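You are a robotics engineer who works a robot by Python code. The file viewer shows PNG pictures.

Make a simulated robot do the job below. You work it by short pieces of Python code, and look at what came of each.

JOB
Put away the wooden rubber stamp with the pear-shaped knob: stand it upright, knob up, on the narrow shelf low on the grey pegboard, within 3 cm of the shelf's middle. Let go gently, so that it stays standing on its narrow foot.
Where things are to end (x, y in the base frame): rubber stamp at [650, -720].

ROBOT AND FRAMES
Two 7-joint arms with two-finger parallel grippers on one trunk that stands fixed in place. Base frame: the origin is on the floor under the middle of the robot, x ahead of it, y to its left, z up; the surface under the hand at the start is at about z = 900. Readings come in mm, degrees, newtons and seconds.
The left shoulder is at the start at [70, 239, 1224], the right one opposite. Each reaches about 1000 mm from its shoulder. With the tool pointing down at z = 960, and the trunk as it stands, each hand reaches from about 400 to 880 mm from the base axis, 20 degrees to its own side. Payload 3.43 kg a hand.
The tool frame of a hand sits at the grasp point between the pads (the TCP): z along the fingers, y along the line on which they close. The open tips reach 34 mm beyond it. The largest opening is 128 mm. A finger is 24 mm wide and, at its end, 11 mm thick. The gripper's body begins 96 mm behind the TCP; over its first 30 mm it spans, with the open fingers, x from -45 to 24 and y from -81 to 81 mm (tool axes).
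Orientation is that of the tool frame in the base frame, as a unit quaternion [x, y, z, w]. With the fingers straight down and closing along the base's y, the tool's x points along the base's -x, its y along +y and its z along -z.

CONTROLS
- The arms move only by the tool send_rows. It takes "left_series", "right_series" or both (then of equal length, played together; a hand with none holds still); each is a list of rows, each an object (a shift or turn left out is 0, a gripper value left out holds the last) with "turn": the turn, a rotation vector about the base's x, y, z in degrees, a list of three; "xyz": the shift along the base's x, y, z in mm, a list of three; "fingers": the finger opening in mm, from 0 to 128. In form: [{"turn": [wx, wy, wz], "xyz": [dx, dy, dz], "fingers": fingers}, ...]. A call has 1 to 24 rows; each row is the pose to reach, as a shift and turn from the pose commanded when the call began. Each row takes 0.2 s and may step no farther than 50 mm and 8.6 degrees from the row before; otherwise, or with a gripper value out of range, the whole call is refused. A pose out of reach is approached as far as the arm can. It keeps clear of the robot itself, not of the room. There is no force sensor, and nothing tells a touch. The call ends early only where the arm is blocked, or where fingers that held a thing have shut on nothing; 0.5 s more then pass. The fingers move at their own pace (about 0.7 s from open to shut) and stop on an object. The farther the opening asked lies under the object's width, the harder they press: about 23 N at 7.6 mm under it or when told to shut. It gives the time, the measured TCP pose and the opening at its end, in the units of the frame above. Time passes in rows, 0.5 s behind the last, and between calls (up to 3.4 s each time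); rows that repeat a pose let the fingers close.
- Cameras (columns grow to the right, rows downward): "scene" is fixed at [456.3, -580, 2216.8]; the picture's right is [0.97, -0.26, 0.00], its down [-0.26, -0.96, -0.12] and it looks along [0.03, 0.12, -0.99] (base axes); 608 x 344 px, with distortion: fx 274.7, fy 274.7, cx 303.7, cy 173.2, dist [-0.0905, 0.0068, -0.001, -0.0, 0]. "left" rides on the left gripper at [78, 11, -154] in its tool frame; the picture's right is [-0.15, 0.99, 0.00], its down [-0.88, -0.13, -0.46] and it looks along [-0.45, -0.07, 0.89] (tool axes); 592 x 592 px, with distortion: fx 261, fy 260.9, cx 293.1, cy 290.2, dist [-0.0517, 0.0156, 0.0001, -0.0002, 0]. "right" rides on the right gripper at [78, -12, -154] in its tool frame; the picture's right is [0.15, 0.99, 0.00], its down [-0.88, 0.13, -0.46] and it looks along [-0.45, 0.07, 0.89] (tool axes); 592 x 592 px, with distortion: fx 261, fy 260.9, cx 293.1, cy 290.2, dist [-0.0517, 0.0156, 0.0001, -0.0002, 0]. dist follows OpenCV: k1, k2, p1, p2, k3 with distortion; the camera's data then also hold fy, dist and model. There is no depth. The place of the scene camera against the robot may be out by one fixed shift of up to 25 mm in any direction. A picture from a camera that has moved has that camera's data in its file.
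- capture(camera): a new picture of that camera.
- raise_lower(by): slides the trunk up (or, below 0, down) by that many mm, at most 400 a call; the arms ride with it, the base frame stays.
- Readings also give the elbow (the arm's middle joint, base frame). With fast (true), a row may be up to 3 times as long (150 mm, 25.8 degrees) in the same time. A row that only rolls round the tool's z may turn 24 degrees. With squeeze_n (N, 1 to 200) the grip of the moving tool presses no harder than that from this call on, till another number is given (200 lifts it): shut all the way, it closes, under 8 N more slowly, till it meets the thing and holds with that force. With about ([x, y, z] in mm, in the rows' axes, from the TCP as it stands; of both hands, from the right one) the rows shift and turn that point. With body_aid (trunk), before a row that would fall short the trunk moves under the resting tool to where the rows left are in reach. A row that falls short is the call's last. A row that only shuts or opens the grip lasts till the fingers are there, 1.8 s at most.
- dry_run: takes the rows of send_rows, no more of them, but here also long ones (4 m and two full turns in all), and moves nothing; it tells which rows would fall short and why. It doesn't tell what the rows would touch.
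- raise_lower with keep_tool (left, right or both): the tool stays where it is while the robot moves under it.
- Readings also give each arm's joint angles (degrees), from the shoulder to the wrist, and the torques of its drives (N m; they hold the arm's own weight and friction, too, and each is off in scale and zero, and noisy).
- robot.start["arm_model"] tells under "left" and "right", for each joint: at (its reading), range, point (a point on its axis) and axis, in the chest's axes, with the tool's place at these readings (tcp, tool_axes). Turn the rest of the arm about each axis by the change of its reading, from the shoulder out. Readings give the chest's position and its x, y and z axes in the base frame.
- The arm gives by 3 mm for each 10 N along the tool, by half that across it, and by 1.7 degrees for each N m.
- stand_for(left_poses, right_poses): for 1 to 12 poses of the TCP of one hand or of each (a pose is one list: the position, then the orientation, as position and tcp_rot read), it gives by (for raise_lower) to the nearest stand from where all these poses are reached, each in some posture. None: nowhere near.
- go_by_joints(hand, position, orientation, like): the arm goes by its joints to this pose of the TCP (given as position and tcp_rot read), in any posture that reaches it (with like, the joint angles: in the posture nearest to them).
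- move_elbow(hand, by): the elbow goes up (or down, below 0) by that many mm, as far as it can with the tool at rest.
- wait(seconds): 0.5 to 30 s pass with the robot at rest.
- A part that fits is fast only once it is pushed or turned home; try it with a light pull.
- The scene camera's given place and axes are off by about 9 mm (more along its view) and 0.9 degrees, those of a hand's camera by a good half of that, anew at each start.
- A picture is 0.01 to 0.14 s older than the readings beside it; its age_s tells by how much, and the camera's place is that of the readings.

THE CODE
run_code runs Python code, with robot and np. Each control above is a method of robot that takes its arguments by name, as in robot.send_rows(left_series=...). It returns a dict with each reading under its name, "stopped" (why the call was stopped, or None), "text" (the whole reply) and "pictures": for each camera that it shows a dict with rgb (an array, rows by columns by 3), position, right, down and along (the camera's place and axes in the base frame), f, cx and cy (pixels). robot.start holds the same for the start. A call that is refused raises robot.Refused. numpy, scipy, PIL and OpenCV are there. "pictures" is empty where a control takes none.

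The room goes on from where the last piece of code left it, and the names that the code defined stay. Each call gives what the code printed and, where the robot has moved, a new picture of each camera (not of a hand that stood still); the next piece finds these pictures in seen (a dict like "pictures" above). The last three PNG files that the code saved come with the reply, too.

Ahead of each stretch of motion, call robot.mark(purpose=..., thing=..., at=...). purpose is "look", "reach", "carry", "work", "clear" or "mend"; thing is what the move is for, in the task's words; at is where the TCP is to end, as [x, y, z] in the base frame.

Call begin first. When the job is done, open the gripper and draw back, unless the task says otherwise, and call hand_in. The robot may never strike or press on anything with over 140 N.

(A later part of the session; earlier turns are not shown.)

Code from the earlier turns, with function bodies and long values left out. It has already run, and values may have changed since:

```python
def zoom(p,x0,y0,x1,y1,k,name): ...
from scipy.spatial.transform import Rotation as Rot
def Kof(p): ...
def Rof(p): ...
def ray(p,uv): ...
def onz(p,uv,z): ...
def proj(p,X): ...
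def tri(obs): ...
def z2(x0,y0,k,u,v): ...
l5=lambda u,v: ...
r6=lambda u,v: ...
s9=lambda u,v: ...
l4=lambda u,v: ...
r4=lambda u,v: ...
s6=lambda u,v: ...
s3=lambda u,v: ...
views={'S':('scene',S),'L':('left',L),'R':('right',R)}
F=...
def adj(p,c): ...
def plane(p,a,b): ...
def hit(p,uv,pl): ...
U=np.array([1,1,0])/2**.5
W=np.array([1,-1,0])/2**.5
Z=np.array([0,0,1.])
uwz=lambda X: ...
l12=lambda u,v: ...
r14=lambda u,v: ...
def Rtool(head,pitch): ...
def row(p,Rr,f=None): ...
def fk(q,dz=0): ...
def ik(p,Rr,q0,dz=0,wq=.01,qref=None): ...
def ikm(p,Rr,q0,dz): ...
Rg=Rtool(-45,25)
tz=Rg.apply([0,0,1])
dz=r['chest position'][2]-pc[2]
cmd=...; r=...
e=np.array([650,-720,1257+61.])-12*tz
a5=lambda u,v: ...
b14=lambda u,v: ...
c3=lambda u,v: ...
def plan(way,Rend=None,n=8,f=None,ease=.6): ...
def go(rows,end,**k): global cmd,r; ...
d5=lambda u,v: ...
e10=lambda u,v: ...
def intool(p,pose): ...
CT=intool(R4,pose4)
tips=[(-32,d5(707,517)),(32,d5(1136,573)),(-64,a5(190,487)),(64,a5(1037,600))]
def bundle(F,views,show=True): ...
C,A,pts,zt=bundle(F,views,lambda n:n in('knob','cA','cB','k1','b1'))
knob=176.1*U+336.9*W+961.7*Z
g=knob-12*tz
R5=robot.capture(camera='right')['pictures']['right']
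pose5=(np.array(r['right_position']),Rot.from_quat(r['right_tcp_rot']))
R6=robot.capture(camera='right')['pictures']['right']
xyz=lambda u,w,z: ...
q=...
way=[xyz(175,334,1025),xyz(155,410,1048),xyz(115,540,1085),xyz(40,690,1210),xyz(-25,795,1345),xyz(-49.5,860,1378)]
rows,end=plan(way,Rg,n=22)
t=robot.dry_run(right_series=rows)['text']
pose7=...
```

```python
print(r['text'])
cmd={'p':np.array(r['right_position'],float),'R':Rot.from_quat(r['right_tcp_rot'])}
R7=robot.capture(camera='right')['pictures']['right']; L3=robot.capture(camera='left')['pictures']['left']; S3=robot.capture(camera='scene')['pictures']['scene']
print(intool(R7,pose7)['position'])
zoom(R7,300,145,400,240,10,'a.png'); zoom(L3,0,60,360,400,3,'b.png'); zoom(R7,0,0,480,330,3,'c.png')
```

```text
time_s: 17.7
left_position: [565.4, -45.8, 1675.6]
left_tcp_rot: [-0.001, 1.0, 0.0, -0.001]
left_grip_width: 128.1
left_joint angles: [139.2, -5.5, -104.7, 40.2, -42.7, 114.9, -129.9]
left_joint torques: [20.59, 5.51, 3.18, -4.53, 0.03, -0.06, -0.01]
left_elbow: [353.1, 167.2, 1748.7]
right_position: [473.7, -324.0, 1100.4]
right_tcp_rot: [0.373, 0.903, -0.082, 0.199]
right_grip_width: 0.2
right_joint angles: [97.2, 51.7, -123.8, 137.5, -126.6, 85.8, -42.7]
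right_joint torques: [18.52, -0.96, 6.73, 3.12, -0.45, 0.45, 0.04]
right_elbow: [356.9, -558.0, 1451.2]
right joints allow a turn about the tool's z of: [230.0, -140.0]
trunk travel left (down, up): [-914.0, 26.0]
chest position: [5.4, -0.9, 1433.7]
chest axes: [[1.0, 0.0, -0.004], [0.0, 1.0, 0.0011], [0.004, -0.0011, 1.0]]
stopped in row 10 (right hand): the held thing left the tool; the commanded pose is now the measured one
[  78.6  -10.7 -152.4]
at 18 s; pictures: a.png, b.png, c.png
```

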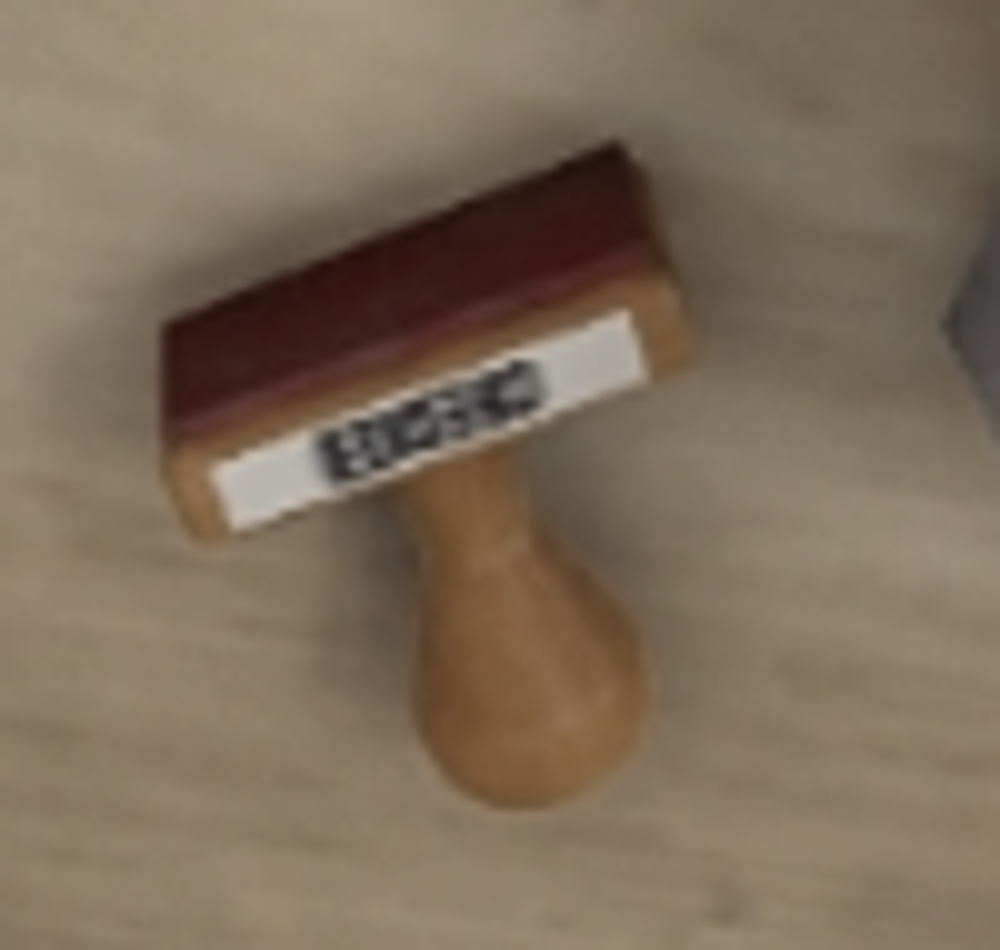

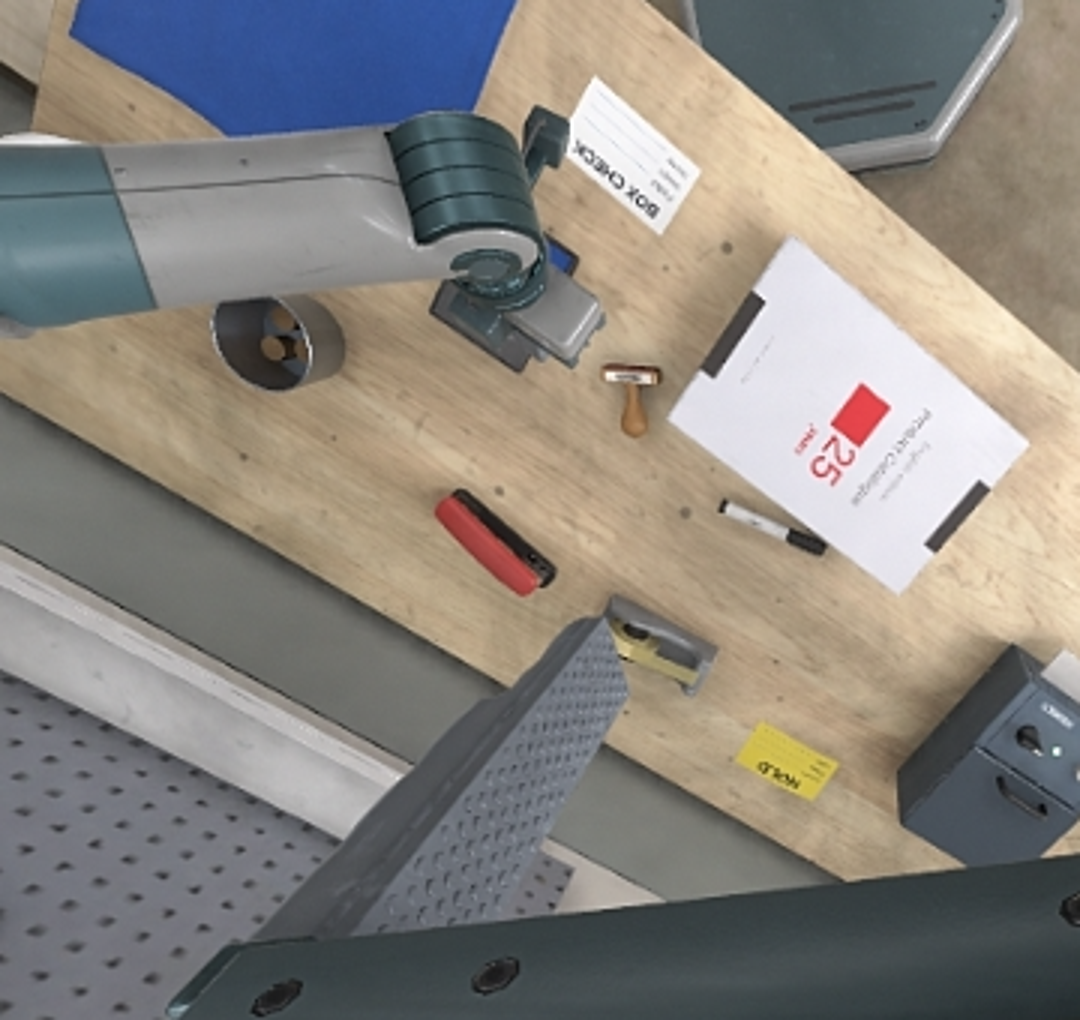

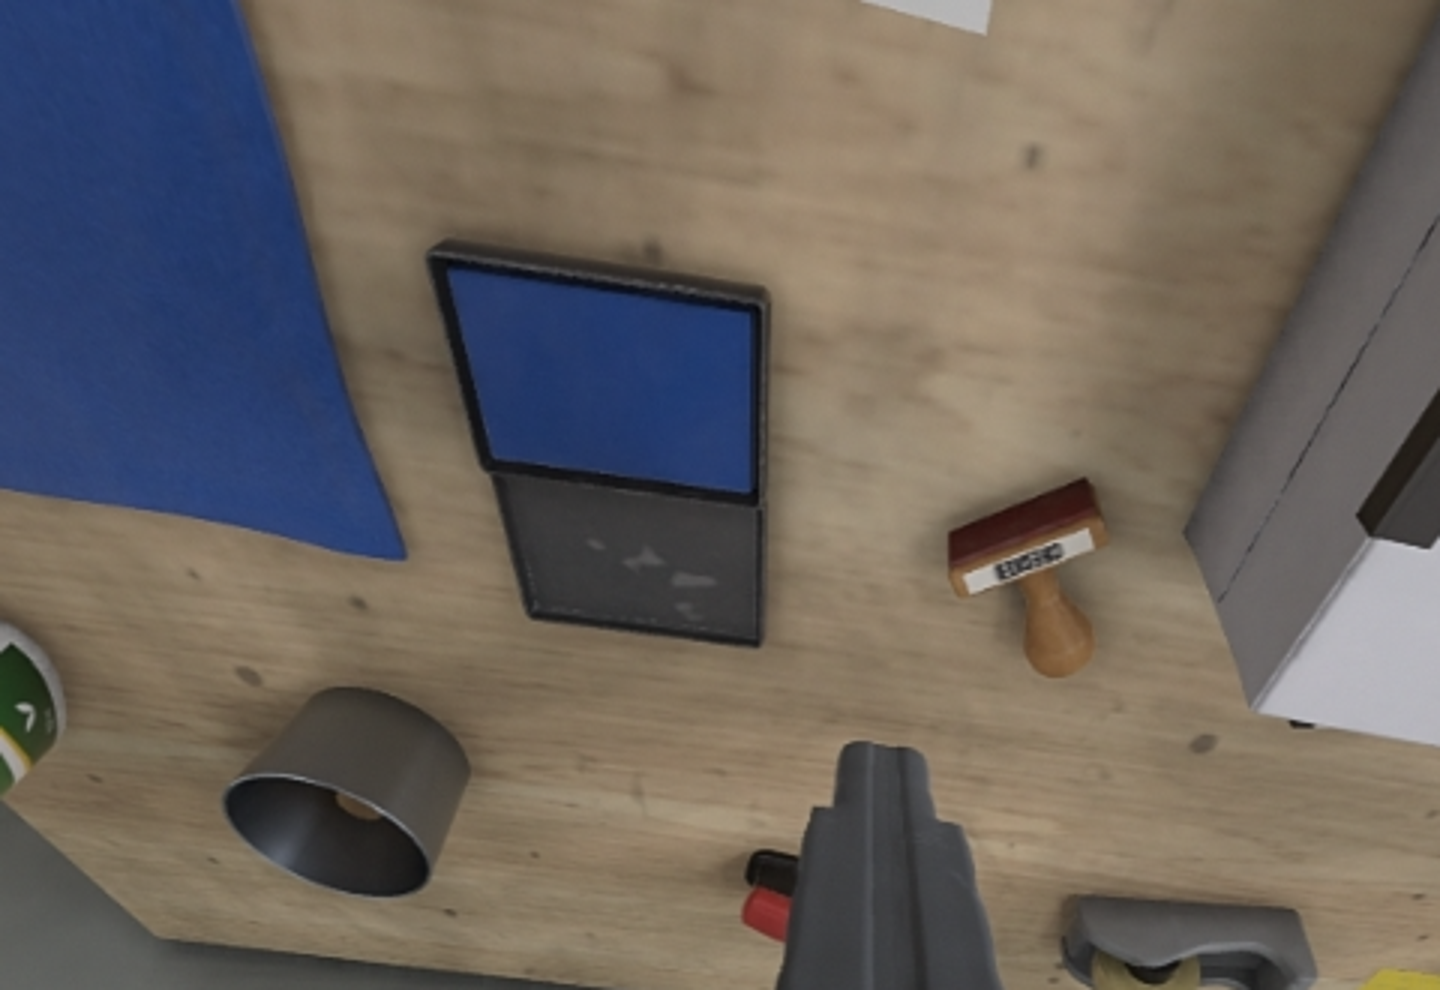

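```python
views['R7']=('right',R7); views['R5']=('right',R5)
f3=lambda u,v:z2(0,0,3,u,v); g10=lambda u,v:z2(300,145,10,u,v); h6=lambda u,v:z2(215,170,6,u,v)
for n,uv in {'cC':(987,36),'k2':(1032,155),'k3':(248,675),'k4':(358,603),'k5':(450,912),'k7':(1202,743),'k8':(534,854),'cl1':(408,561),'tc':(160,940),'b2':(1255,711)}.items(): F[n][1]['R7']=f3(*uv)
F['knob'][1]['R5']=h6(463,622); F['cB'][1]['R5']=h6(67,450); F['cA'][1]['R5']=(90.0,222.6)
F['lBL']=(0,{'R4':e10(195,128),'R5':h6(313,213)});F['lBR']=(0,{'R4':e10(725,210),'R5':h6(685,264)});F['lTR']=(0,{'R4':e10(725,263),'R5':h6(684,307)});F['lTL']=(0,{'R4':e10(189,177),'R5':h6(307,254)})
C,A,pts,zt=bundle(F,views,lambda n:n in('knob','cA','cC','k2','k3','k5','k7','b2','lBL','lBR','lTR','lTL'))
kw=pts['knob']@W
print('label',[uwz(hit(A['R5'],h6(*uv),(W*(kw-14),W))) for uv in [(313,213),(685,264),(684,307),(307,254),(500,228),(495,303)]])
lab=np.array([onz(A['R7'],g10(*uv),zt+28) for uv in [(208,466),(630,310),(651,379),(234,535)]]); print('label now',lab,np.linalg.norm(lab[1]-lab[0]))
sole=np.array([onz(A['R7'],g10(*uv),z) for uv,z in [((160,325),zt+1),((622,138),zt+1),((650,235),zt+27),((170,425),zt+27)]]); print('sole',sole,np.linalg.norm(sole[1]-sole[0]))
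kn=onz(A['R7'],g10(530,690),zt+15.5); print('knob',kn,uwz(kn))
ang=lambda v:np.degrees(np.arctan2(v[1],v[0]))
print(ang(lab[1]-lab[0])-90,ang(lab[2]-lab[3])-90,ang(sole[1]-sole[0])-90,ang(kn-sole.mean(0)),np.linalg.norm(kn-sole.mean(0)))
print('box low corner',onz(A['R7'],f3(1182,534),zt),uwz(onz(A['R7'],f3(1182,534),zt)),'lid',onz(A['R7'],f3(763,648),zt+6),onz(A['R7'],f3(767,505),zt+12))
```

```text
scene [-4.69, -15.17, 12.65, 0.53, 0.22, 0.1]
left [4.96, 3.36, -3.94, 0.01, 0.43, -0.06]
right [-1.68, 5.15, 1.43, -0.46, 0.09, 0.53]
table 898.3491447480675 1.5476588026637 tip [11.5  0.4 33.7] cost 48.532289190362114
cA [ 252.9 -271.1  898.4] [-12.8 370.5 898.4] [1.2 1.  1.6] {'L': [-0.0, 0.1], 'R': [0.1, -0.2], 'S': [0.3, 0.1], 'R3': [0.1, 0.1], 'L2': [-0.1, -0.3], 'R4': [0.3, 0.4], 'R5': [-0.2, -0.4]}
cC [ 398.7 -242.5  898.4] [110.5 453.4 898.4] [1.1 1.  1.6] {'L': [0.0, 0.2], 'R': [-0.2, -0.0], 'S': [-0.1, -0.3], 'R3': [0.2, -0.1], 'L2': [-0.4, 0.5], 'R7': [-0.1, -0.1]}
k2 [ 428.3 -244.9  898.3] [129.7 476.  898.3] [1.1 1.  1.6] {'L': [0.1, 0.0], 'R': [0.1, -0.2], 'R3': [0.1, -0.1], 'L2': [-0.1, -0.0], 'R4': [-0.1, 0.2], 'R7': [-0.0, 0.0]}
k3 [ 360.5 -672.2  898.3] [-220.4  730.3  898.3] [1.3 1.3 1.6] {'L': [0.1, -0.1], 'R': [-0.0, -0.4], 'S': [-0.2, -0.0], 'L2': [0.0, -0.1], 'R7': [0.1, 0.3]}
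k5 [ 542.1 -793.3  898.3] [-177.6  944.3  898.3] [1.5 1.6 1.6] {'L': [0.1, -0.1], 'R': [0.1, -0.1], 'S': [0.0, 0.2], 'L2': [-0.0, -0.1], 'R7': [0.1, 0.2]}
k7 [ 688.2 -289.1  898.3] [282.2 691.1 898.3] [1.3 1.4 1.6] {'L': [0.1, -0.2], 'S': [0.1, -0.2], 'L2': [0.1, -0.1], 'R7': [-0.1, 0.2]}
b2 [ 568.6 -252.1 1011.8] [ 223.8  580.4 1011.8] [1.2 1.2 1.8] {'L': [-0.2, 0.1], 'S': [-0.2, -0.1], 'L2': [-0.2, 0.4], 'R7': [0.1, -0.1]}
knob [ 363.4 -113.4  959.8] [176.8 337.2 959.8] [1.2 1.1 1.5] {'L': [0.2, 0.2], 'R': [0.3, 0.3], 'S': [0.3, 0.3], 'R3': [-0.5, -0.1], 'R4': [-0.1, -0.5], 'R5': [0.1, 0.3]}
lBL [ 334.  -119.6  906.9] [151.6 320.8 906.9] [1.6 1.7 3.1] {'R4': [0.2, 0.1], 'R5': [-0.2, -0.0]}
lBR [369.5 -84.9 905.6] [201.2 321.3 905.6] [2.  1.4 3.3] {'R4': [-0.0, -0.0], 'R5': [0.0, 0.0]}
lTR [370.1 -85.7 913.5] [201.1 322.4 913.5] [2.  1.4 3.1] {'R4': [-0.1, -0.0], 'R5': [0.0, 0.0]}
lTL [ 334.6 -119.8  915. ] [151.9 321.3 915. ] [1.5 1.6 2.9] {'R4': [0.2, 0.1], 'R5': [-0.2, -0.1]}
label [array([151.5, 323.2, 903.6]), array([201.7, 323.2, 903. ]), array([201.3, 323.2, 912.4]), array([151.8, 323.2, 912.6]), array([176.4, 323.2, 901. ]), array([176.5, 323.2, 917.2])]
label now [[ 519.1 -329.5  926.3]
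 [ 530.1 -280.3  926.3]
 [ 539.1 -282.1  926.3]
 [ 528.7 -332.   926.3]] 50.36950414711906
sole [[ 513.3 -332.3  899.3]
 [ 525.3 -275.5  899.3]
 [ 524.  -274.8  925.3]
 [ 512.5 -330.5  925.3]] 58.08423205623489
knob [ 577.9 -316.6  913.8] [184.8 632.5 913.8]
-12.662762879735922 -11.793968624879426 -11.950043310354872 -12.720292324200425 60.65632622229822
box low corner [ 570.3 -254.4  898.3] [223.4 583.1 898.3] lid [ 508.  -433.   904.3] [ 457.  -380.1  910.3]
at 18 s; pictures: none, as the robot has not moved
```

```python
def frame(head): 
    h=np.radians(head);return np.array([np.cos(h),np.sin(h),0]),np.array([-np.sin(h),np.cos(h),0])
hd=-12.3; av,lv=frame(hd); sc=sole.mean(0)
Rg2=Rtool(hd,-30); tz2=Rg2.apply([0,0,1])
tip=sc+av*14.5; tip[2]=zt+9.5; g2=tip-34*tz2; pre2=g2+Z*52-lv*10-av*5
Re=Rtool(-45,58.5); tze=Re.apply([0,0,1])
e2=xyz(-49.5,968.7+4.5,1256+14.5)-34*tze
print(g2,pre2,e2)
def handpts(op):
    P_=[[x,sg*(op/2+t),z] for x in(-12,0,12) for sg in(-1,1) for z in np.arange(34,-97,-10) for t in (0,11 if z>10 else 18)]
    P_+=[[x,y,z] for x in np.linspace(-45,24,6) for y in np.linspace(-81,81,9) for z in(-96,-126)]
    return np.array(P_,float)
def boxd(X):
    q=np.c_[X@U,X@W,X[:,2]];lo=np.array([223,370,890]);hi=np.array([530,584,1012])
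    return np.linalg.norm(np.maximum(0,np.maximum(lo-q,q-hi)),axis=1).min()
rows,end=plan([pre2+Z*55-av*25-lv*8,pre2],Rg2,n=11,f=lambda t:min(72,72*t/.6),ease=.5)
for x in rows:
    X=cmd['p']+x['xyz'];Rr=Rot.from_rotvec(x['turn'],degrees=True)*cmd['R'];H=Rr.apply(handpts(x['fingers']))+X
    print(X,round(x['fingers']),round(boxd(H),1),round(H[:,2].min()))
H=Rg2.apply(handpts(72))+g2;print('grasp',boxd(H),H[:,2].min())
seq=[(pre2,Rg2),(g2,Rg2),(g2+Z*70-lv*20,Rg2),(xyz(60,700,1170),Rtool(-28,10)),(e2-W*110+Z*50,Re),(e2+Z*35,Re),(e2,Re)]
print(robot.dry_run(right_series=[row(*x) for x in seq])['text'])
q=np.array(r['right_joint angles'])
for X,Rr in seq:
    q,er=ik(X,Rr,q,dz);print(uwz(X),q,round(er,1),fk(q,dz)[2][3])
```

```text
[ 549.5 -310.   937.3] [ 542.5 -318.7  989.3] [ 632.7 -702.7 1288.3]
[ 478.9 -323.7 1094.8] 11 107.9 1059
[ 485.7 -323.3 1087.1] 22 95.6 1050
[ 493.5 -322.8 1077.5] 33 82.0 1040
[ 501.8 -322.3 1066.6] 44 66.6 1029
[ 510.  -321.7 1054.6] 55 52.9 1018
[ 517.7 -321.1 1042. ] 65 39.2 1004
[ 524.7 -320.5 1029.4] 72 26.3 991
[ 530.9 -319.9 1017.1] 72 20.9 979
[ 535.9 -319.4 1005.9] 72 17.3 968
[ 539.8 -319.   996.4] 72 15.3 960
[ 542.5 -318.7  989.3] 72 14.0 954
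grasp 3.9928768546245252 901.8491447480675
every row is in reach
[158.3 609.  989.3] [  72.5   42.2  -98.7   76.5  -76.2   88.1 -135.6] 0.0 [ 391.9 -503.7 1328.2]
[169.4 607.8 937.3] [  68.4   37.9  -99.3   68.9  -77.3   85.1 -139.2] 0.0 [ 401.  -477.4 1298.4]
[ 152.6  618.6 1007.3] [  74.    43.5  -98.4   77.1  -75.7   89.7 -136. ] 0.0 [ 388.8 -511.2 1338.3]
[  60.  700. 1170.] [  84.9   72.1  -89.1  114.8 -102.5   83.9 -108.5] 0.0 [ 232.1 -637.4 1421. ]
[ -49.5  834.2 1338.3] [  89.5   86.5  -84.8  124.7 -145.4   86.4  -96.8] 0.0 [ 129.  -665.3 1437.2]
[ -49.5  944.2 1323.3] [  88.    81.3  -85.9  103.8 -145.6   72.1 -104.2] 0.0 [ 166.9 -658.3 1433.8]
[ -49.5  944.2 1288.3] [  84.9   81.3  -87.8  103.7 -148.6   69.5 -100. ] 0.0 [ 167.  -658.2 1427.4]
at 18 s; pictures: scene
```

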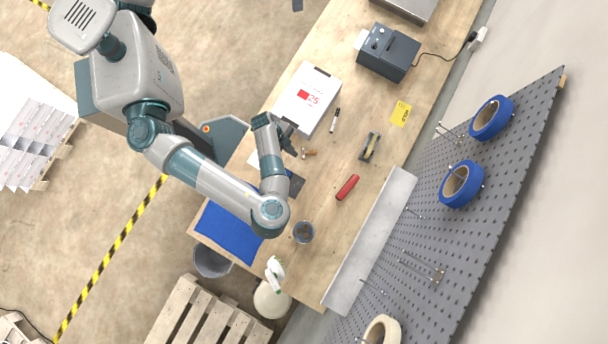

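```python
robot.mark(purpose='mend',thing='pick up the fallen rubber stamp by its foot block',at=g2.tolist())
go(rows,end)
R8=robot.capture(camera='right')['pictures']['right']; pose8=(np.array(r['right_position']),Rot.from_quat(r['right_tcp_rot']))
print(intool(R8,pose8)['position'])
zoom(R8,215,220,385,370,7,'a.png'); zoom(R8,0,0,592,400,2,'b.png')
```

```text
None {'time_s': 20.6, 'right_position': [542.0, -318.3, 989.4], 'right_tcp_rot': [0.103, 0.96, 0.028, -0.259], 'right_grip_width': 72.0, 'right_joint angles': [82.7, 40.6, -117.0, 78.4, -65.9, 78.5, -137.7], 'right_joint torques': [25.83, 2.31, 7.51, 0.98, 0.26, 0.37, 0.04], 'right_elbow': [409.8, -494.4, 1375.6], "right joints allow a turn about the tool's z of": [320.0, -30.0], 'chest position': [7.0, -2.0, 1434.9]}
cmd [ 542.5 -318.7  989.3]
[  77.7  -11.9 -153.1]
at 21 s; pictures: scene, right, a.png, b.png
```

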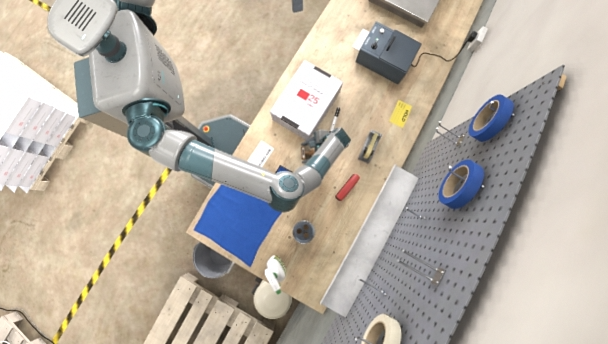

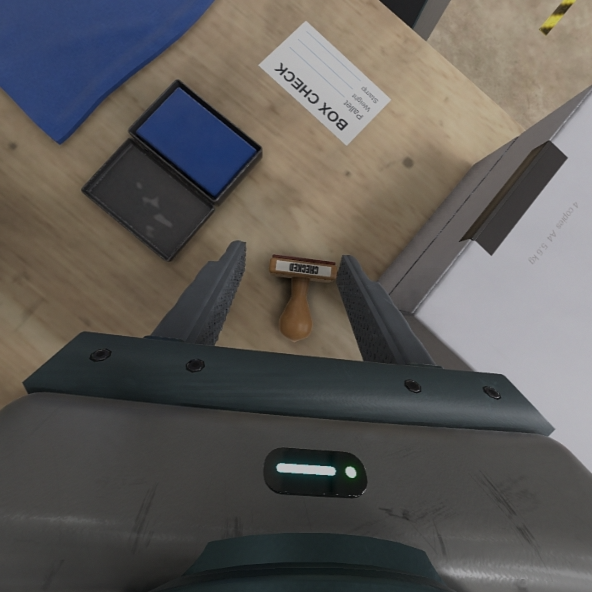

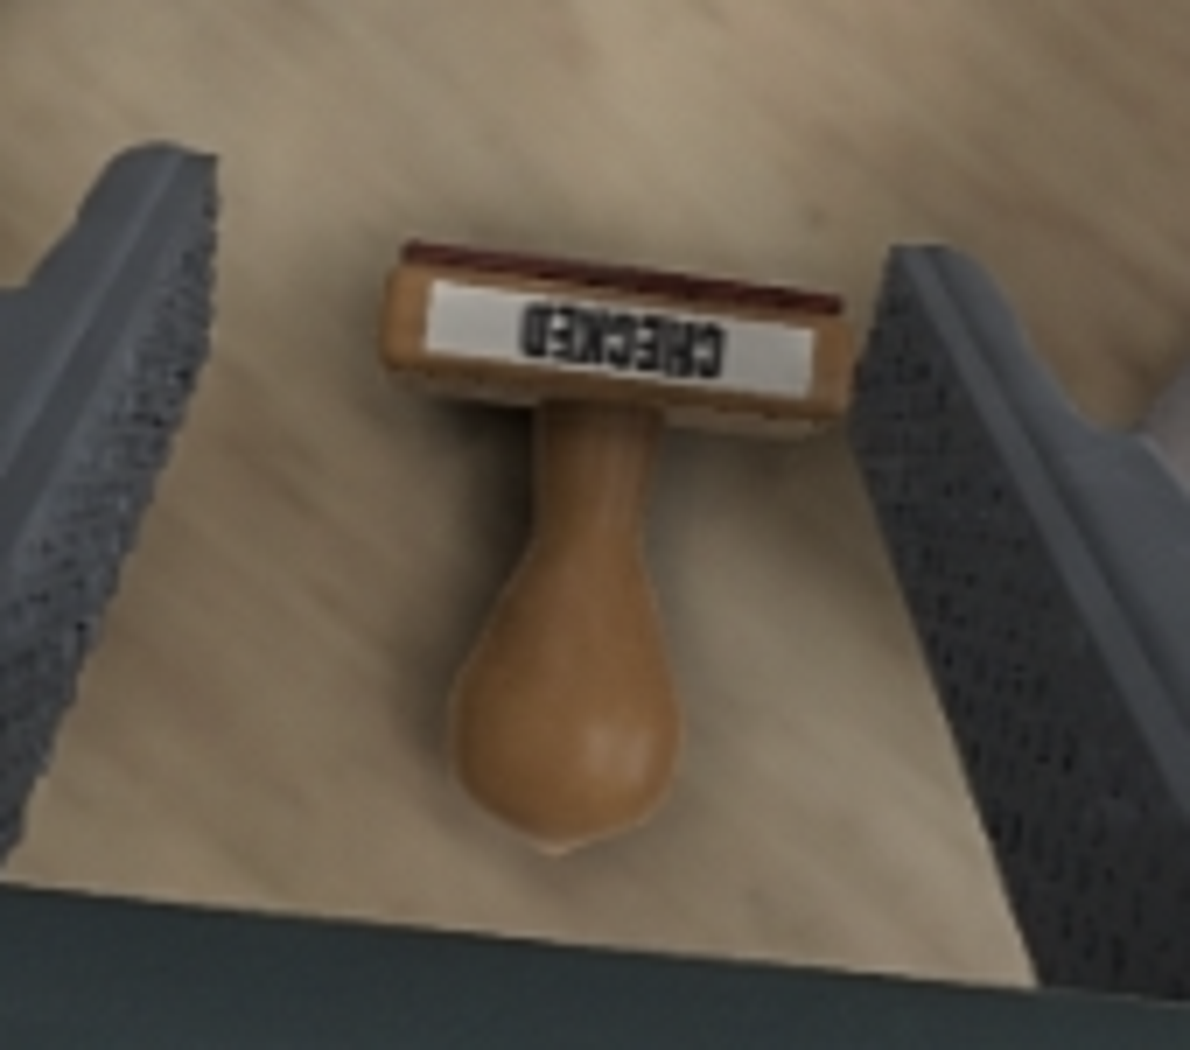

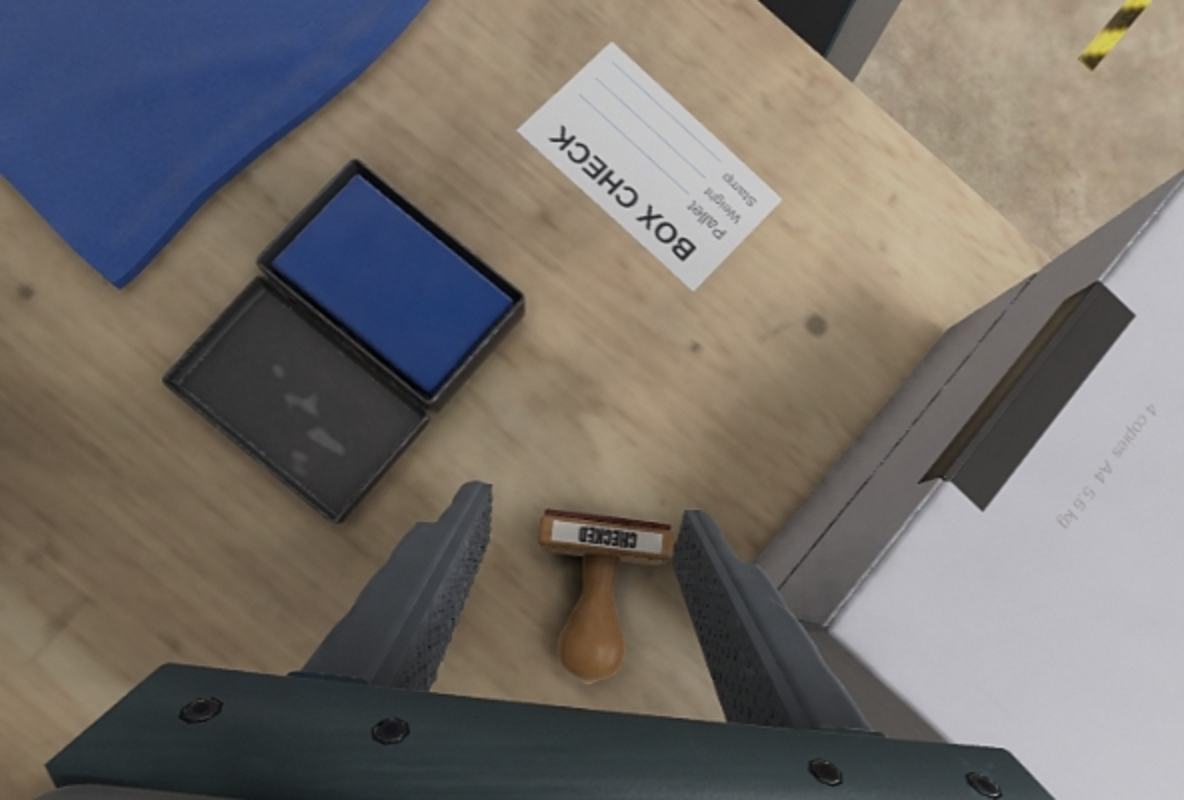

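```python
views['R8']=('right',R8)
i7=lambda u,v:z2(215,220,7,u,v); j2=lambda u,v:z2(0,0,2,u,v)
for n,uv in {'cA':(611,41),'cB':(782,200),'cC':(694,291),'cD':(516,130),'k1':(816,324),'k2':(695,347),'k4':(25,292),'b2':(829,628)}.items(): F[n][1]['R8']=j2(*uv)
for n,a_,b_ in zip(['mBL','mBR','mTR','mTL'],[(208,466),(630,310),(651,379),(234,535)],[(431,279),(815,329),(807,399),(424,350)]): F[n]=(0,{'R7':g10(*a_),'R8':i7(*b_)})
F['knob2']=(0,{'R7':g10(530,690),'R8':i7(567,728)})
tips+=[(-36,i7(219,156)),(36,i7(889,246))]
C,A,pts,zt=bundle(F,views,lambda n:n in('knob2','cA','cC','k2','k4','b2','mBL','mBR','mTR','mTL'))
loc=lambda X:np.array([(X-sc)@av,(X-sc)@lv,X[2]-zt])
print([loc(pts[n]) for n in ['mBL','mBR','mTR','mTL','knob2','b2']])
hz=np.mean([pts[n][2] for n in ['mBL','mBR','mTR','mTL']])
print('block',[loc(onz(A['R8'],i7(*uv),hz-1)) for uv in [(388,262),(856,322),(848,415),(378,358)]])
print('sole',[loc(onz(A['R8'],i7(*uv),hz-1)) for uv in [(404,240),(845,298)]], 'top',loc(onz(A['R8'],i7(553,857),zt+15.5)))
print('view offset',A['R8']['position']-adj(R8,C['right'])['position'])
CTa=adj(CT,C['right']); Rv=Rof(A['R8'])@np.linalg.inv(Rof(CTa)); tcp_v=A['R8']['position']-Rv@CTa['position']; print('tcp by view',tcp_v,loc(tcp_v),(Rot.from_matrix(Rv)*Rg2.inv()).as_rotvec(degrees=True))
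print('tip far corners',[onz(CTa,i7(*uv),34) for uv in [(219,156),(889,246),(212,340),(850,425)]])
```

```text
scene [-3.13, -15.24, 12.82, 0.53, 0.16, 0.11]
left [5.13, 4.4, -3.72, 0.08, 0.44, -0.06]
right [-1.63, 4.83, 1.37, -0.5, 0.09, 0.53]
table 898.3159093543776 0.8006352794019954 tip [11.7  0.3 33.7] cost 54.15469148416476
cA [ 252.9 -271.1  898.3] [-12.9 370.5 898.3] [0.7 0.7 0.8] {'L': [-0.1, 0.1], 'R': [0.1, -0.3], 'S': [0.3, 0.2], 'R3': [-0.0, 0.2], 'L2': [-0.2, -0.3], 'R4': [0.3, 0.4], 'R5': [-0.2, -0.4], 'R8': [0.2, 0.0]}
cC [ 398.6 -242.3  898.6] [110.6 453.2 898.6] [0.7 0.6 0.8] {'L': [-0.0, 0.1], 'R': [-0.2, -0.0], 'S': [-0.1, -0.3], 'R3': [0.2, -0.2], 'L2': [-0.4, 0.4], 'R7': [-0.1, -0.3], 'R8': [-0.2, 0.5]}
k2 [ 428.4 -244.8  898.2] [129.8 476.  898.2] [0.6 0.6 0.8] {'L': [0.1, 0.0], 'R': [0.1, -0.1], 'R3': [0.2, -0.1], 'L2': [-0.1, -0.0], 'R4': [-0.0, 0.2], 'R7': [-0.0, 0.2], 'R8': [0.1, -0.2]}
k4 [ 377.  -576.3  898.3] [-140.9  674.1  898.3] [0.8 0.9 0.8] {'L': [0.1, 0.1], 'R': [0.1, -0.1], 'S': [-0.1, -0.1], 'L2': [0.1, -0.2], 'R7': [0.0, -0.0], 'R8': [-0.1, 0.0]}
b2 [ 569.8 -252.  1010.7] [ 224.7  581.1 1010.7] [0.7 0.7 0.8] {'L': [-0.0, 0.3], 'S': [0.0, -0.1], 'L2': [-0.1, 0.6], 'R7': [0.1, -0.0], 'R8': [-0.1, -0.2]}
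mBL [ 517.8 -328.5  928.7] [133.9 598.5 928.7] [0.7 0.6 1.1] {'R7': [0.0, -0.0], 'R8': [-0.0, -0.0]}
mBR [ 528.6 -279.9  928.8] [175.8 571.7 928.8] [0.7 0.6 1. ] {'R7': [-0.2, -0.0], 'R8': [0.1, 0.1]}
mTR [ 537.5 -281.8  928.6] [180.8 579.4 928.6] [0.7 0.6 1.1] {'R7': [-0.3, -0.0], 'R8': [0.2, 0.1]}
mTL [ 526.8 -330.4  929.9] [138.9 606.1 929.9] [0.7 0.6 1.1] {'R7': [0.2, -0.0], 'R8': [-0.2, -0.1]}
knob2 [ 577.3 -316.   914.9] [184.8 631.6 914.9] [0.7 0.6 1.3] {'R7': [0.2, 0.0], 'R8': [-0.1, -0.0]}
[array([  4.5, -24.8,  30.4]), array([ 4.7, 24.9, 30.4]), array([13.8, 25. , 30.3]), array([ 13.7, -24.8,  31.6]), array([59.9,  0.1, 16.6]), array([ 38.9,  61. , 112.4])]
block [array([  2.9, -30.5,  29.7]), array([ 2.9, 30.2, 29.7]), array([15. , 30.4, 29.7]), array([ 15.2, -30.3,  29.7])]
sole [array([ -0.1, -28.8,  29.7]), array([-0. , 28.4, 29.7])] top [77.4  0.4 15.5]
view offset [-0.  -0.1 -0.1]
tcp by view [ 542.9 -320.9  989.3] [ 27.4 -12.1  91. ] [-0.   0.  -0.2]
tip far corners [array([ 11.7, -36.3,  34. ]), array([11.7, 36.3, 34. ]), array([ -9.5, -35.8,  34. ]), array([-10. ,  36.7,  34. ])]
at 21 s; pictures: none, as the robot has not moved
```

```python
tip=sc+av*13.2; tip[2]=zt+9.2; g2=tip-34*tz2
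cmd['p']=tcp_v.copy()
rows,end=plan([g2+Z*31,g2],Rg2,n=7,f=72,ease=.4)
go(rows,end)
R9=robot.capture(camera='right')['pictures']['right']; pose9=(np.array(r['right_position']),Rot.from_quat(r['right_tcp_rot']))
zoom(R9,215,220,385,370,7,'a.png')
zz=lambda uv:(np.array(uv)-[215,220]+.5)*7-.5
print([zz(proj(CTa,Rg2.inv().apply(pts[n]-g2))[0]) for n in ['mBL','mBR','mTR','mTL','knob2']])
```

```text
None {'time_s': 22.6, 'right_position': [546.9, -307.9, 935.2], 'right_tcp_rot': [0.105, 0.96, 0.027, -0.258], 'right_grip_width': 72.0, 'right_joint angles': [76.9, 36.5, -116.2, 71.3, -66.8, 76.0, -140.2], 'right_joint torques': [26.31, 2.3, 7.18, 0.65, 0.22, 0.4, 0.04], 'right_elbow': [418.5, -468.6, 1337.9], "right joints allow a turn about the tool's z of": [320.0, -30.0], 'chest position': [6.6, -2.1, 1434.9]}
cmd [ 548.3 -309.7  937. ]
[array([317.5, 150.8]), array([816.1, 219.5]), array([806.3, 309.8]), array([305.8, 241.1]), array([495.9, 732.3])]
at 23 s; pictures: scene, right, a.png
```

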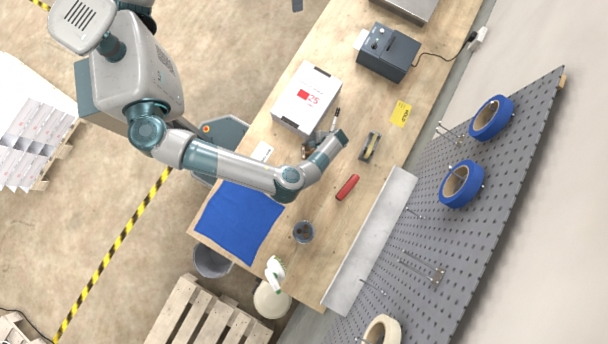

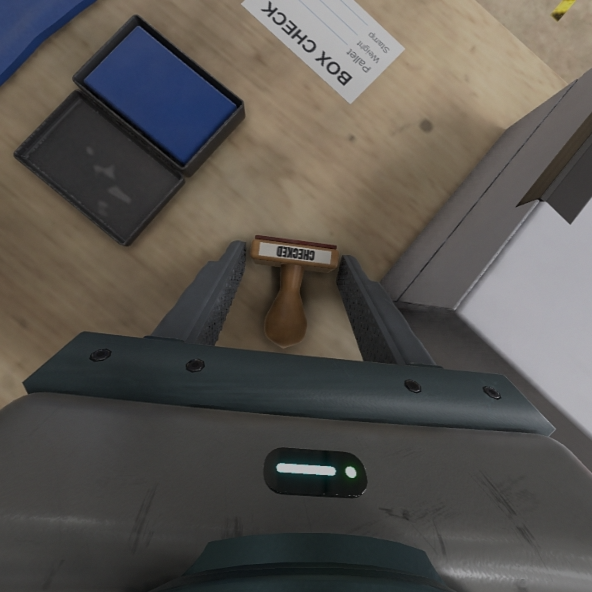

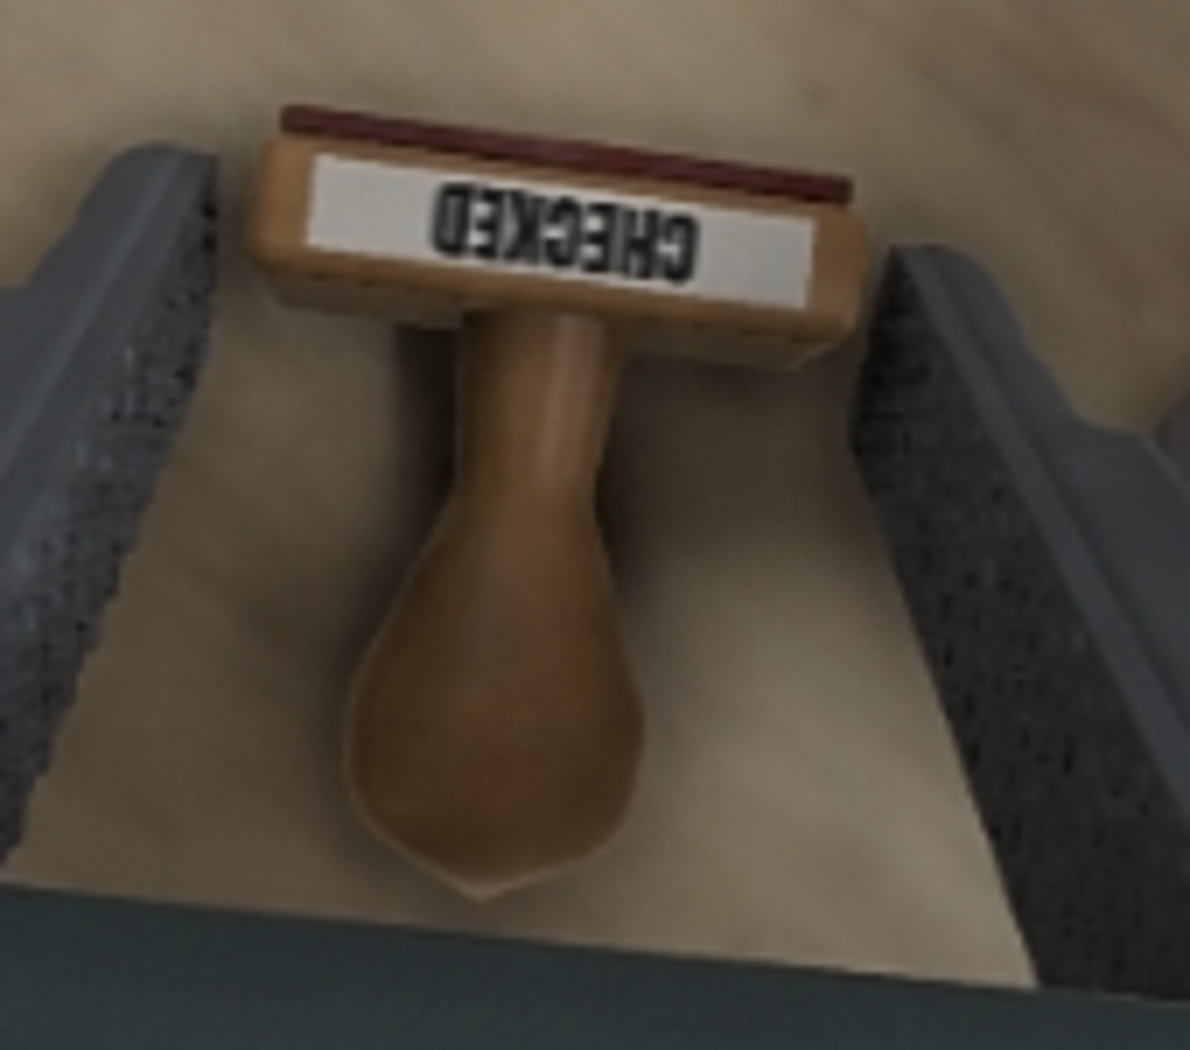

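```python
go([{'fingers':0}],cmd,squeeze_n=40)
R10=robot.capture(camera='right')['pictures']['right']; pose10=(np.array(r['right_position']),Rot.from_quat(r['right_tcp_rot']))
zoom(R10,215,220,385,370,7,'a.png')
stamp_w=np.array([sc*[1,1,0]+av*a+lv*l+Z*(zt+h) for a,l,h in [(0,-30,0),(0,30,0),(0,-30,29),(0,30,29),(15,30,0),(15,30,29),(60,15,15),(60,0,0),(77,0,15)]])
stamp_t=Rg2.inv().apply(stamp_w-g2)
Re=Rtool(-45,58.8)
def plan2(way,Rend,n,t0,t1,f=None,ease=.5):
    rows,end=plan(way,Rend,n,f,ease); rv=(Rend*cmd['R'].inv()).as_rotvec(degrees=True)
    for i,x in enumerate(rows):
        t=np.clip(((i+1)/n-t0)/(t1-t0),0,1); t=.4*t+.6*(3*t*t-2*t**3); x['turn']=(rv*t).tolist()
    return rows,end
way=[g2+Z*45-lv*10,xyz(115,655,1070),xyz(30,750,1225),xyz(-49.5,845,1350)]
rows,end=plan2(way,Re,24,.13,1,f=0,ease=.6)
print(robot.dry_run(right_series=rows)['text'])
for x in rows:
    X=cmd['p']+x['xyz'];Rr=Rot.from_rotvec(x['turn'],degrees=True)*cmd['R'];H=Rr.apply(np.r_[handpts(60),stamp_t])+X
    print(uwz(X),round(boxd(H),1),round(H[:,2].min()),round((H@W).max()))
```

```text
None {'time_s': 23.6, 'right_position': [547.0, -307.7, 935.2], 'right_tcp_rot': [0.104, 0.96, 0.028, -0.258], 'right_grip_width': 60.9, 'right_joint angles': [76.9, 36.4, -116.1, 71.2, -66.8, 76.1, -140.3], 'right_joint torques': [26.07, 2.05, 7.19, 0.5, 0.4, 0.55, -0.05], 'right_elbow': [418.5, -468.6, 1337.9], "right joints allow a turn about the tool's z of": [320.0, -30.0], 'chest position': [6.6, -2.0, 1434.9]}
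cmd [ 548.3 -309.7  937. ]
every row is in reach
[167.3 607.3 947.6] 11.6 909 737
[165.1 608.7 961.1] 14.3 922 738
[161.7 611.1 976.6] 18.4 938 741
[156.7 614.9 993.3] 24.5 954 742
[ 148.9  621.7 1011. ] 35.1 970 744
[ 138.8  631.3 1029.6] 50.1 986 748
[ 127.1  642.8 1049. ] 71.7 1004 752
[ 115.3  654.7 1069.4] 92.2 1022 755
[ 103.9  666.5 1090.9] 113.9 1042 757
[  92.2  679.  1112.9] 137.8 1063 758
[  80.3  692.2 1135.2] 163.8 1084 760
[  68.3  705.8 1157.4] 191.4 1105 763
[  56.1  719.8 1179.4] 220.0 1127 768
[  44.   733.8 1201. ] 249.1 1149 781
[  31.9  747.8 1221.8] 278.3 1171 795
[  20.   761.6 1241.7] 307.2 1193 809
[   8.5  775.1 1260.6] 335.5 1214 822
[  -2.5  788.1 1278.2] 362.7 1233 835
[ -12.8  800.4 1294.5] 387.6 1252 846
[ -22.3  811.9 1309.3] 403.3 1270 856
[ -30.9  822.3 1322.3] 416.9 1285 865
[ -38.4  831.4 1333.6] 428.7 1299 873
[ -44.6  839.  1342.9] 438.6 1310 879
[ -49.5  845.  1350. ] 446.3 1319 884
at 24 s; pictures: scene, right, a.png
```

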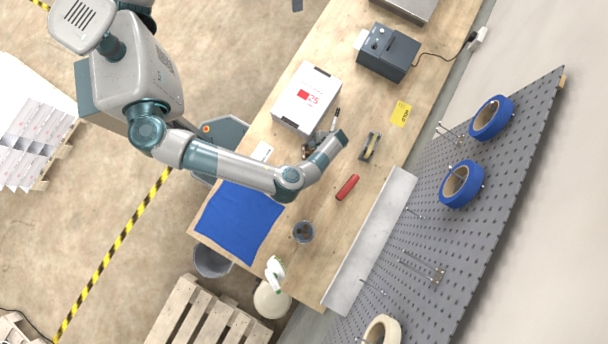

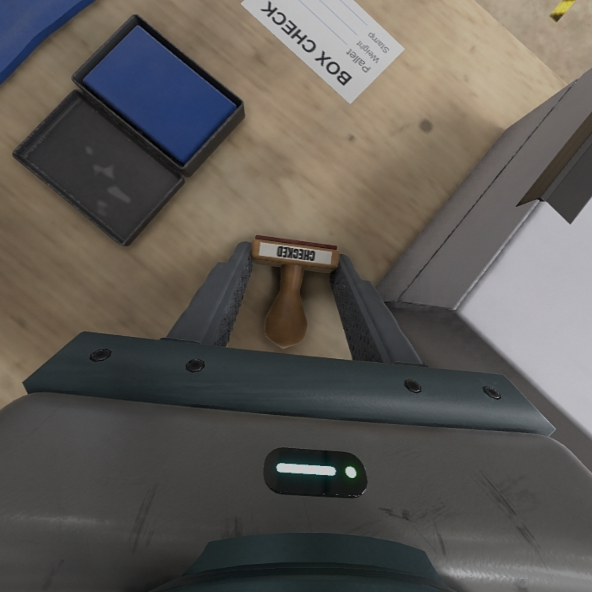

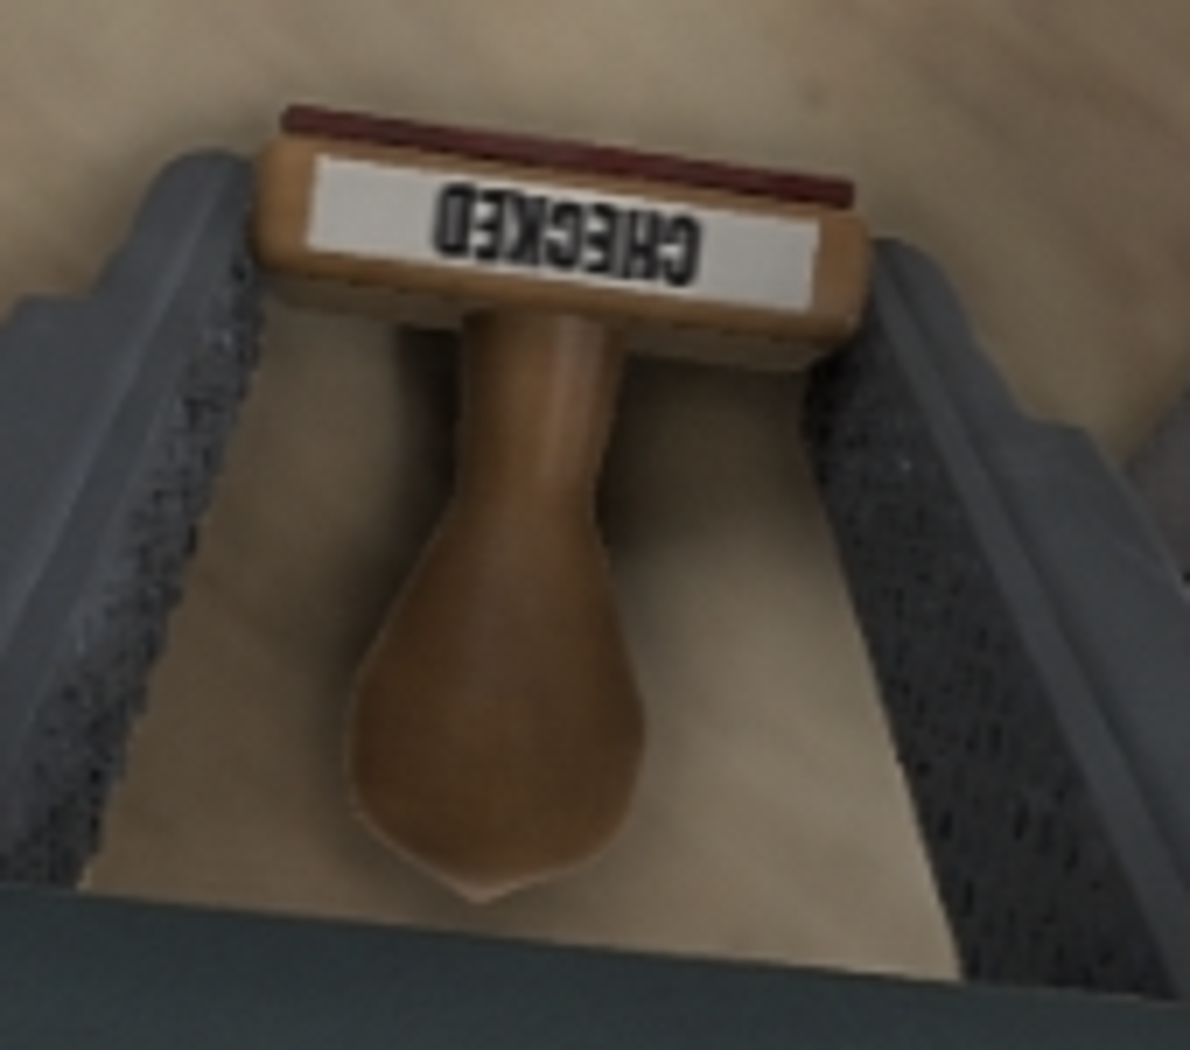

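```python
robot.mark(purpose='carry',thing='wooden rubber stamp, turned upright, to the middle of the narrow shelf',at=e2.tolist())
rows,end=plan([g2+Z*50-lv*12],None,n=4,f=0,ease=.5)
go(rows,end)
R11=robot.capture(camera='right')['pictures']['right']; zoom(R11,215,220,385,370,7,'a.png')
```

```text
None {'time_s': 25.0, 'right_position': [543.8, -318.5, 986.5], 'right_tcp_rot': [0.104, 0.96, 0.028, -0.258], 'right_grip_width': 60.9, 'right_joint angles': [82.7, 40.1, -117.4, 77.5, -65.5, 78.4, -138.2], 'right_joint torques': [26.71, 1.4, 7.68, 0.95, 0.36, 0.55, 0.03], 'right_elbow': [410.7, -494.9, 1374.8], "right joints allow a turn about the tool's z of": [320.0, -30.0], 'chest position': [5.8, -3.1, 1434.4]}
cmd [ 545.7 -321.4  987. ]
at 25 s; pictures: scene, right, a.png
```

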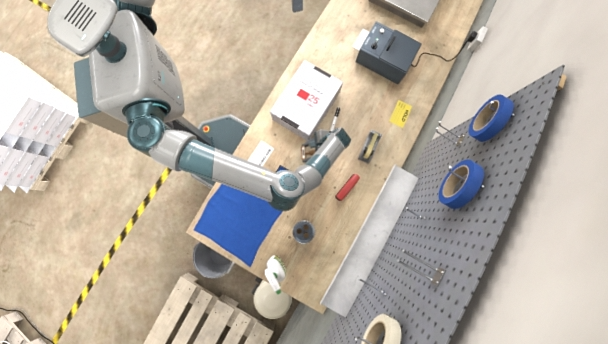

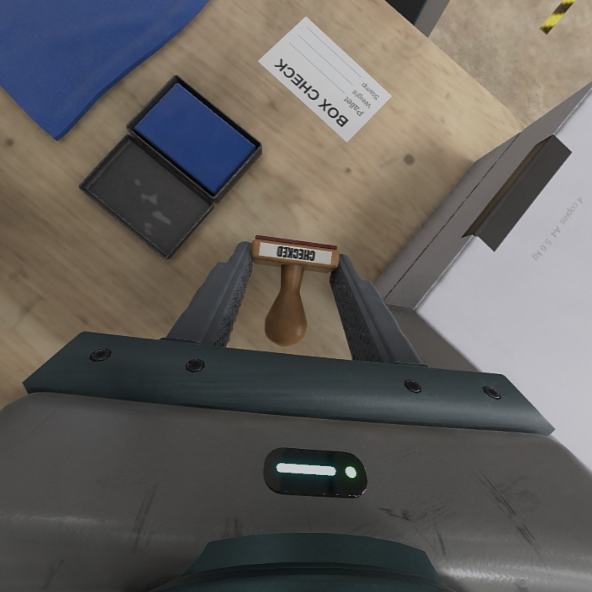

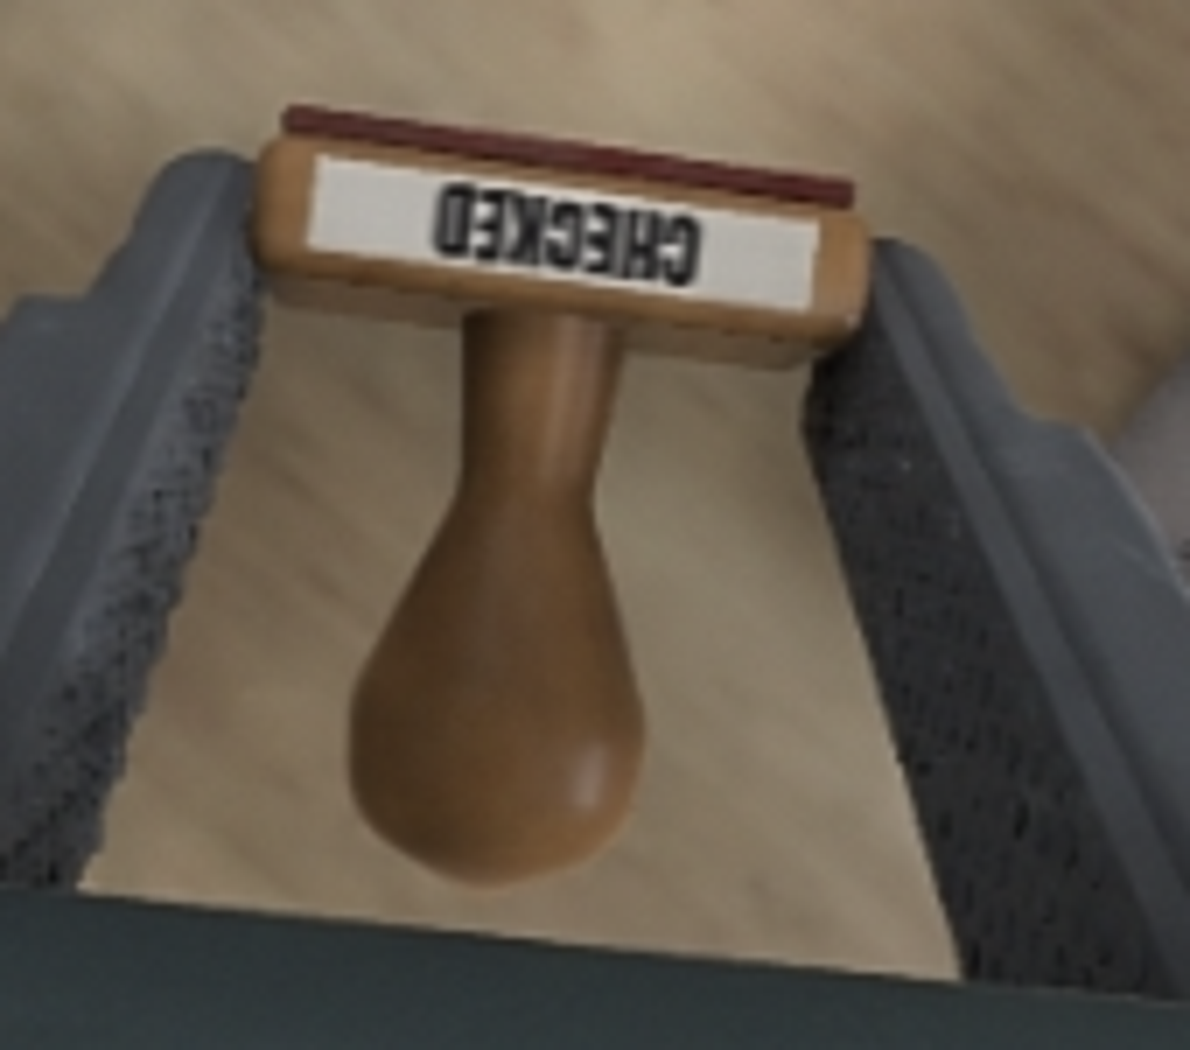

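```python
Re=Rtool(-45,59.2); tze=Re.apply([0,0,1])
way=[xyz(115,655,1075),xyz(30,750,1230),xyz(-49.5,850,1355)]
rows,end=plan2(way,Re,22,0,1,f=0,ease=.6)
t=robot.dry_run(right_series=rows)['text'];print(t)
dm=[]
for x in rows:
    X=cmd['p']+x['xyz'];Rr=Rot.from_rotvec(x['turn'],degrees=True)*cmd['R'];H=Rr.apply(np.r_[handpts(60),stamp_t])+X; dm.append(boxd(H))
print(min(dm))
if 'short' not in t and min(dm)>12:
    go(rows,end)
    R12=robot.capture(camera='right')['pictures']['right']; pose12=(np.array(r['right_position']),Rot.from_quat(r['right_tcp_rot']))
    zoom(R12,215,220,385,370,7,'a.png'); zoom(R12,0,130,592,400,3,'b.png')
```

```text
every row is in reach
27.618038701062645
None {'time_s': 30.5, 'right_position': [563.7, -635.9, 1354.9], 'right_tcp_rot': [0.332, 0.804, -0.189, 0.456], 'right_grip_width': 60.9, 'right_joint angles': [120.7, 85.8, -114.5, 123.2, -143.6, 85.3, -97.4], 'right_joint torques': [11.8, -11.19, 10.09, 0.77, -1.05, -0.05, 0.03], 'right_elbow': [127.7, -664.6, 1450.6], "right joints allow a turn about the tool's z of": [270.0, -70.0], 'chest position': [4.7, -4.4, 1432.2]}
cmd [ 566. -636. 1355.]
at 31 s; pictures: scene, right, a.png, b.png
```

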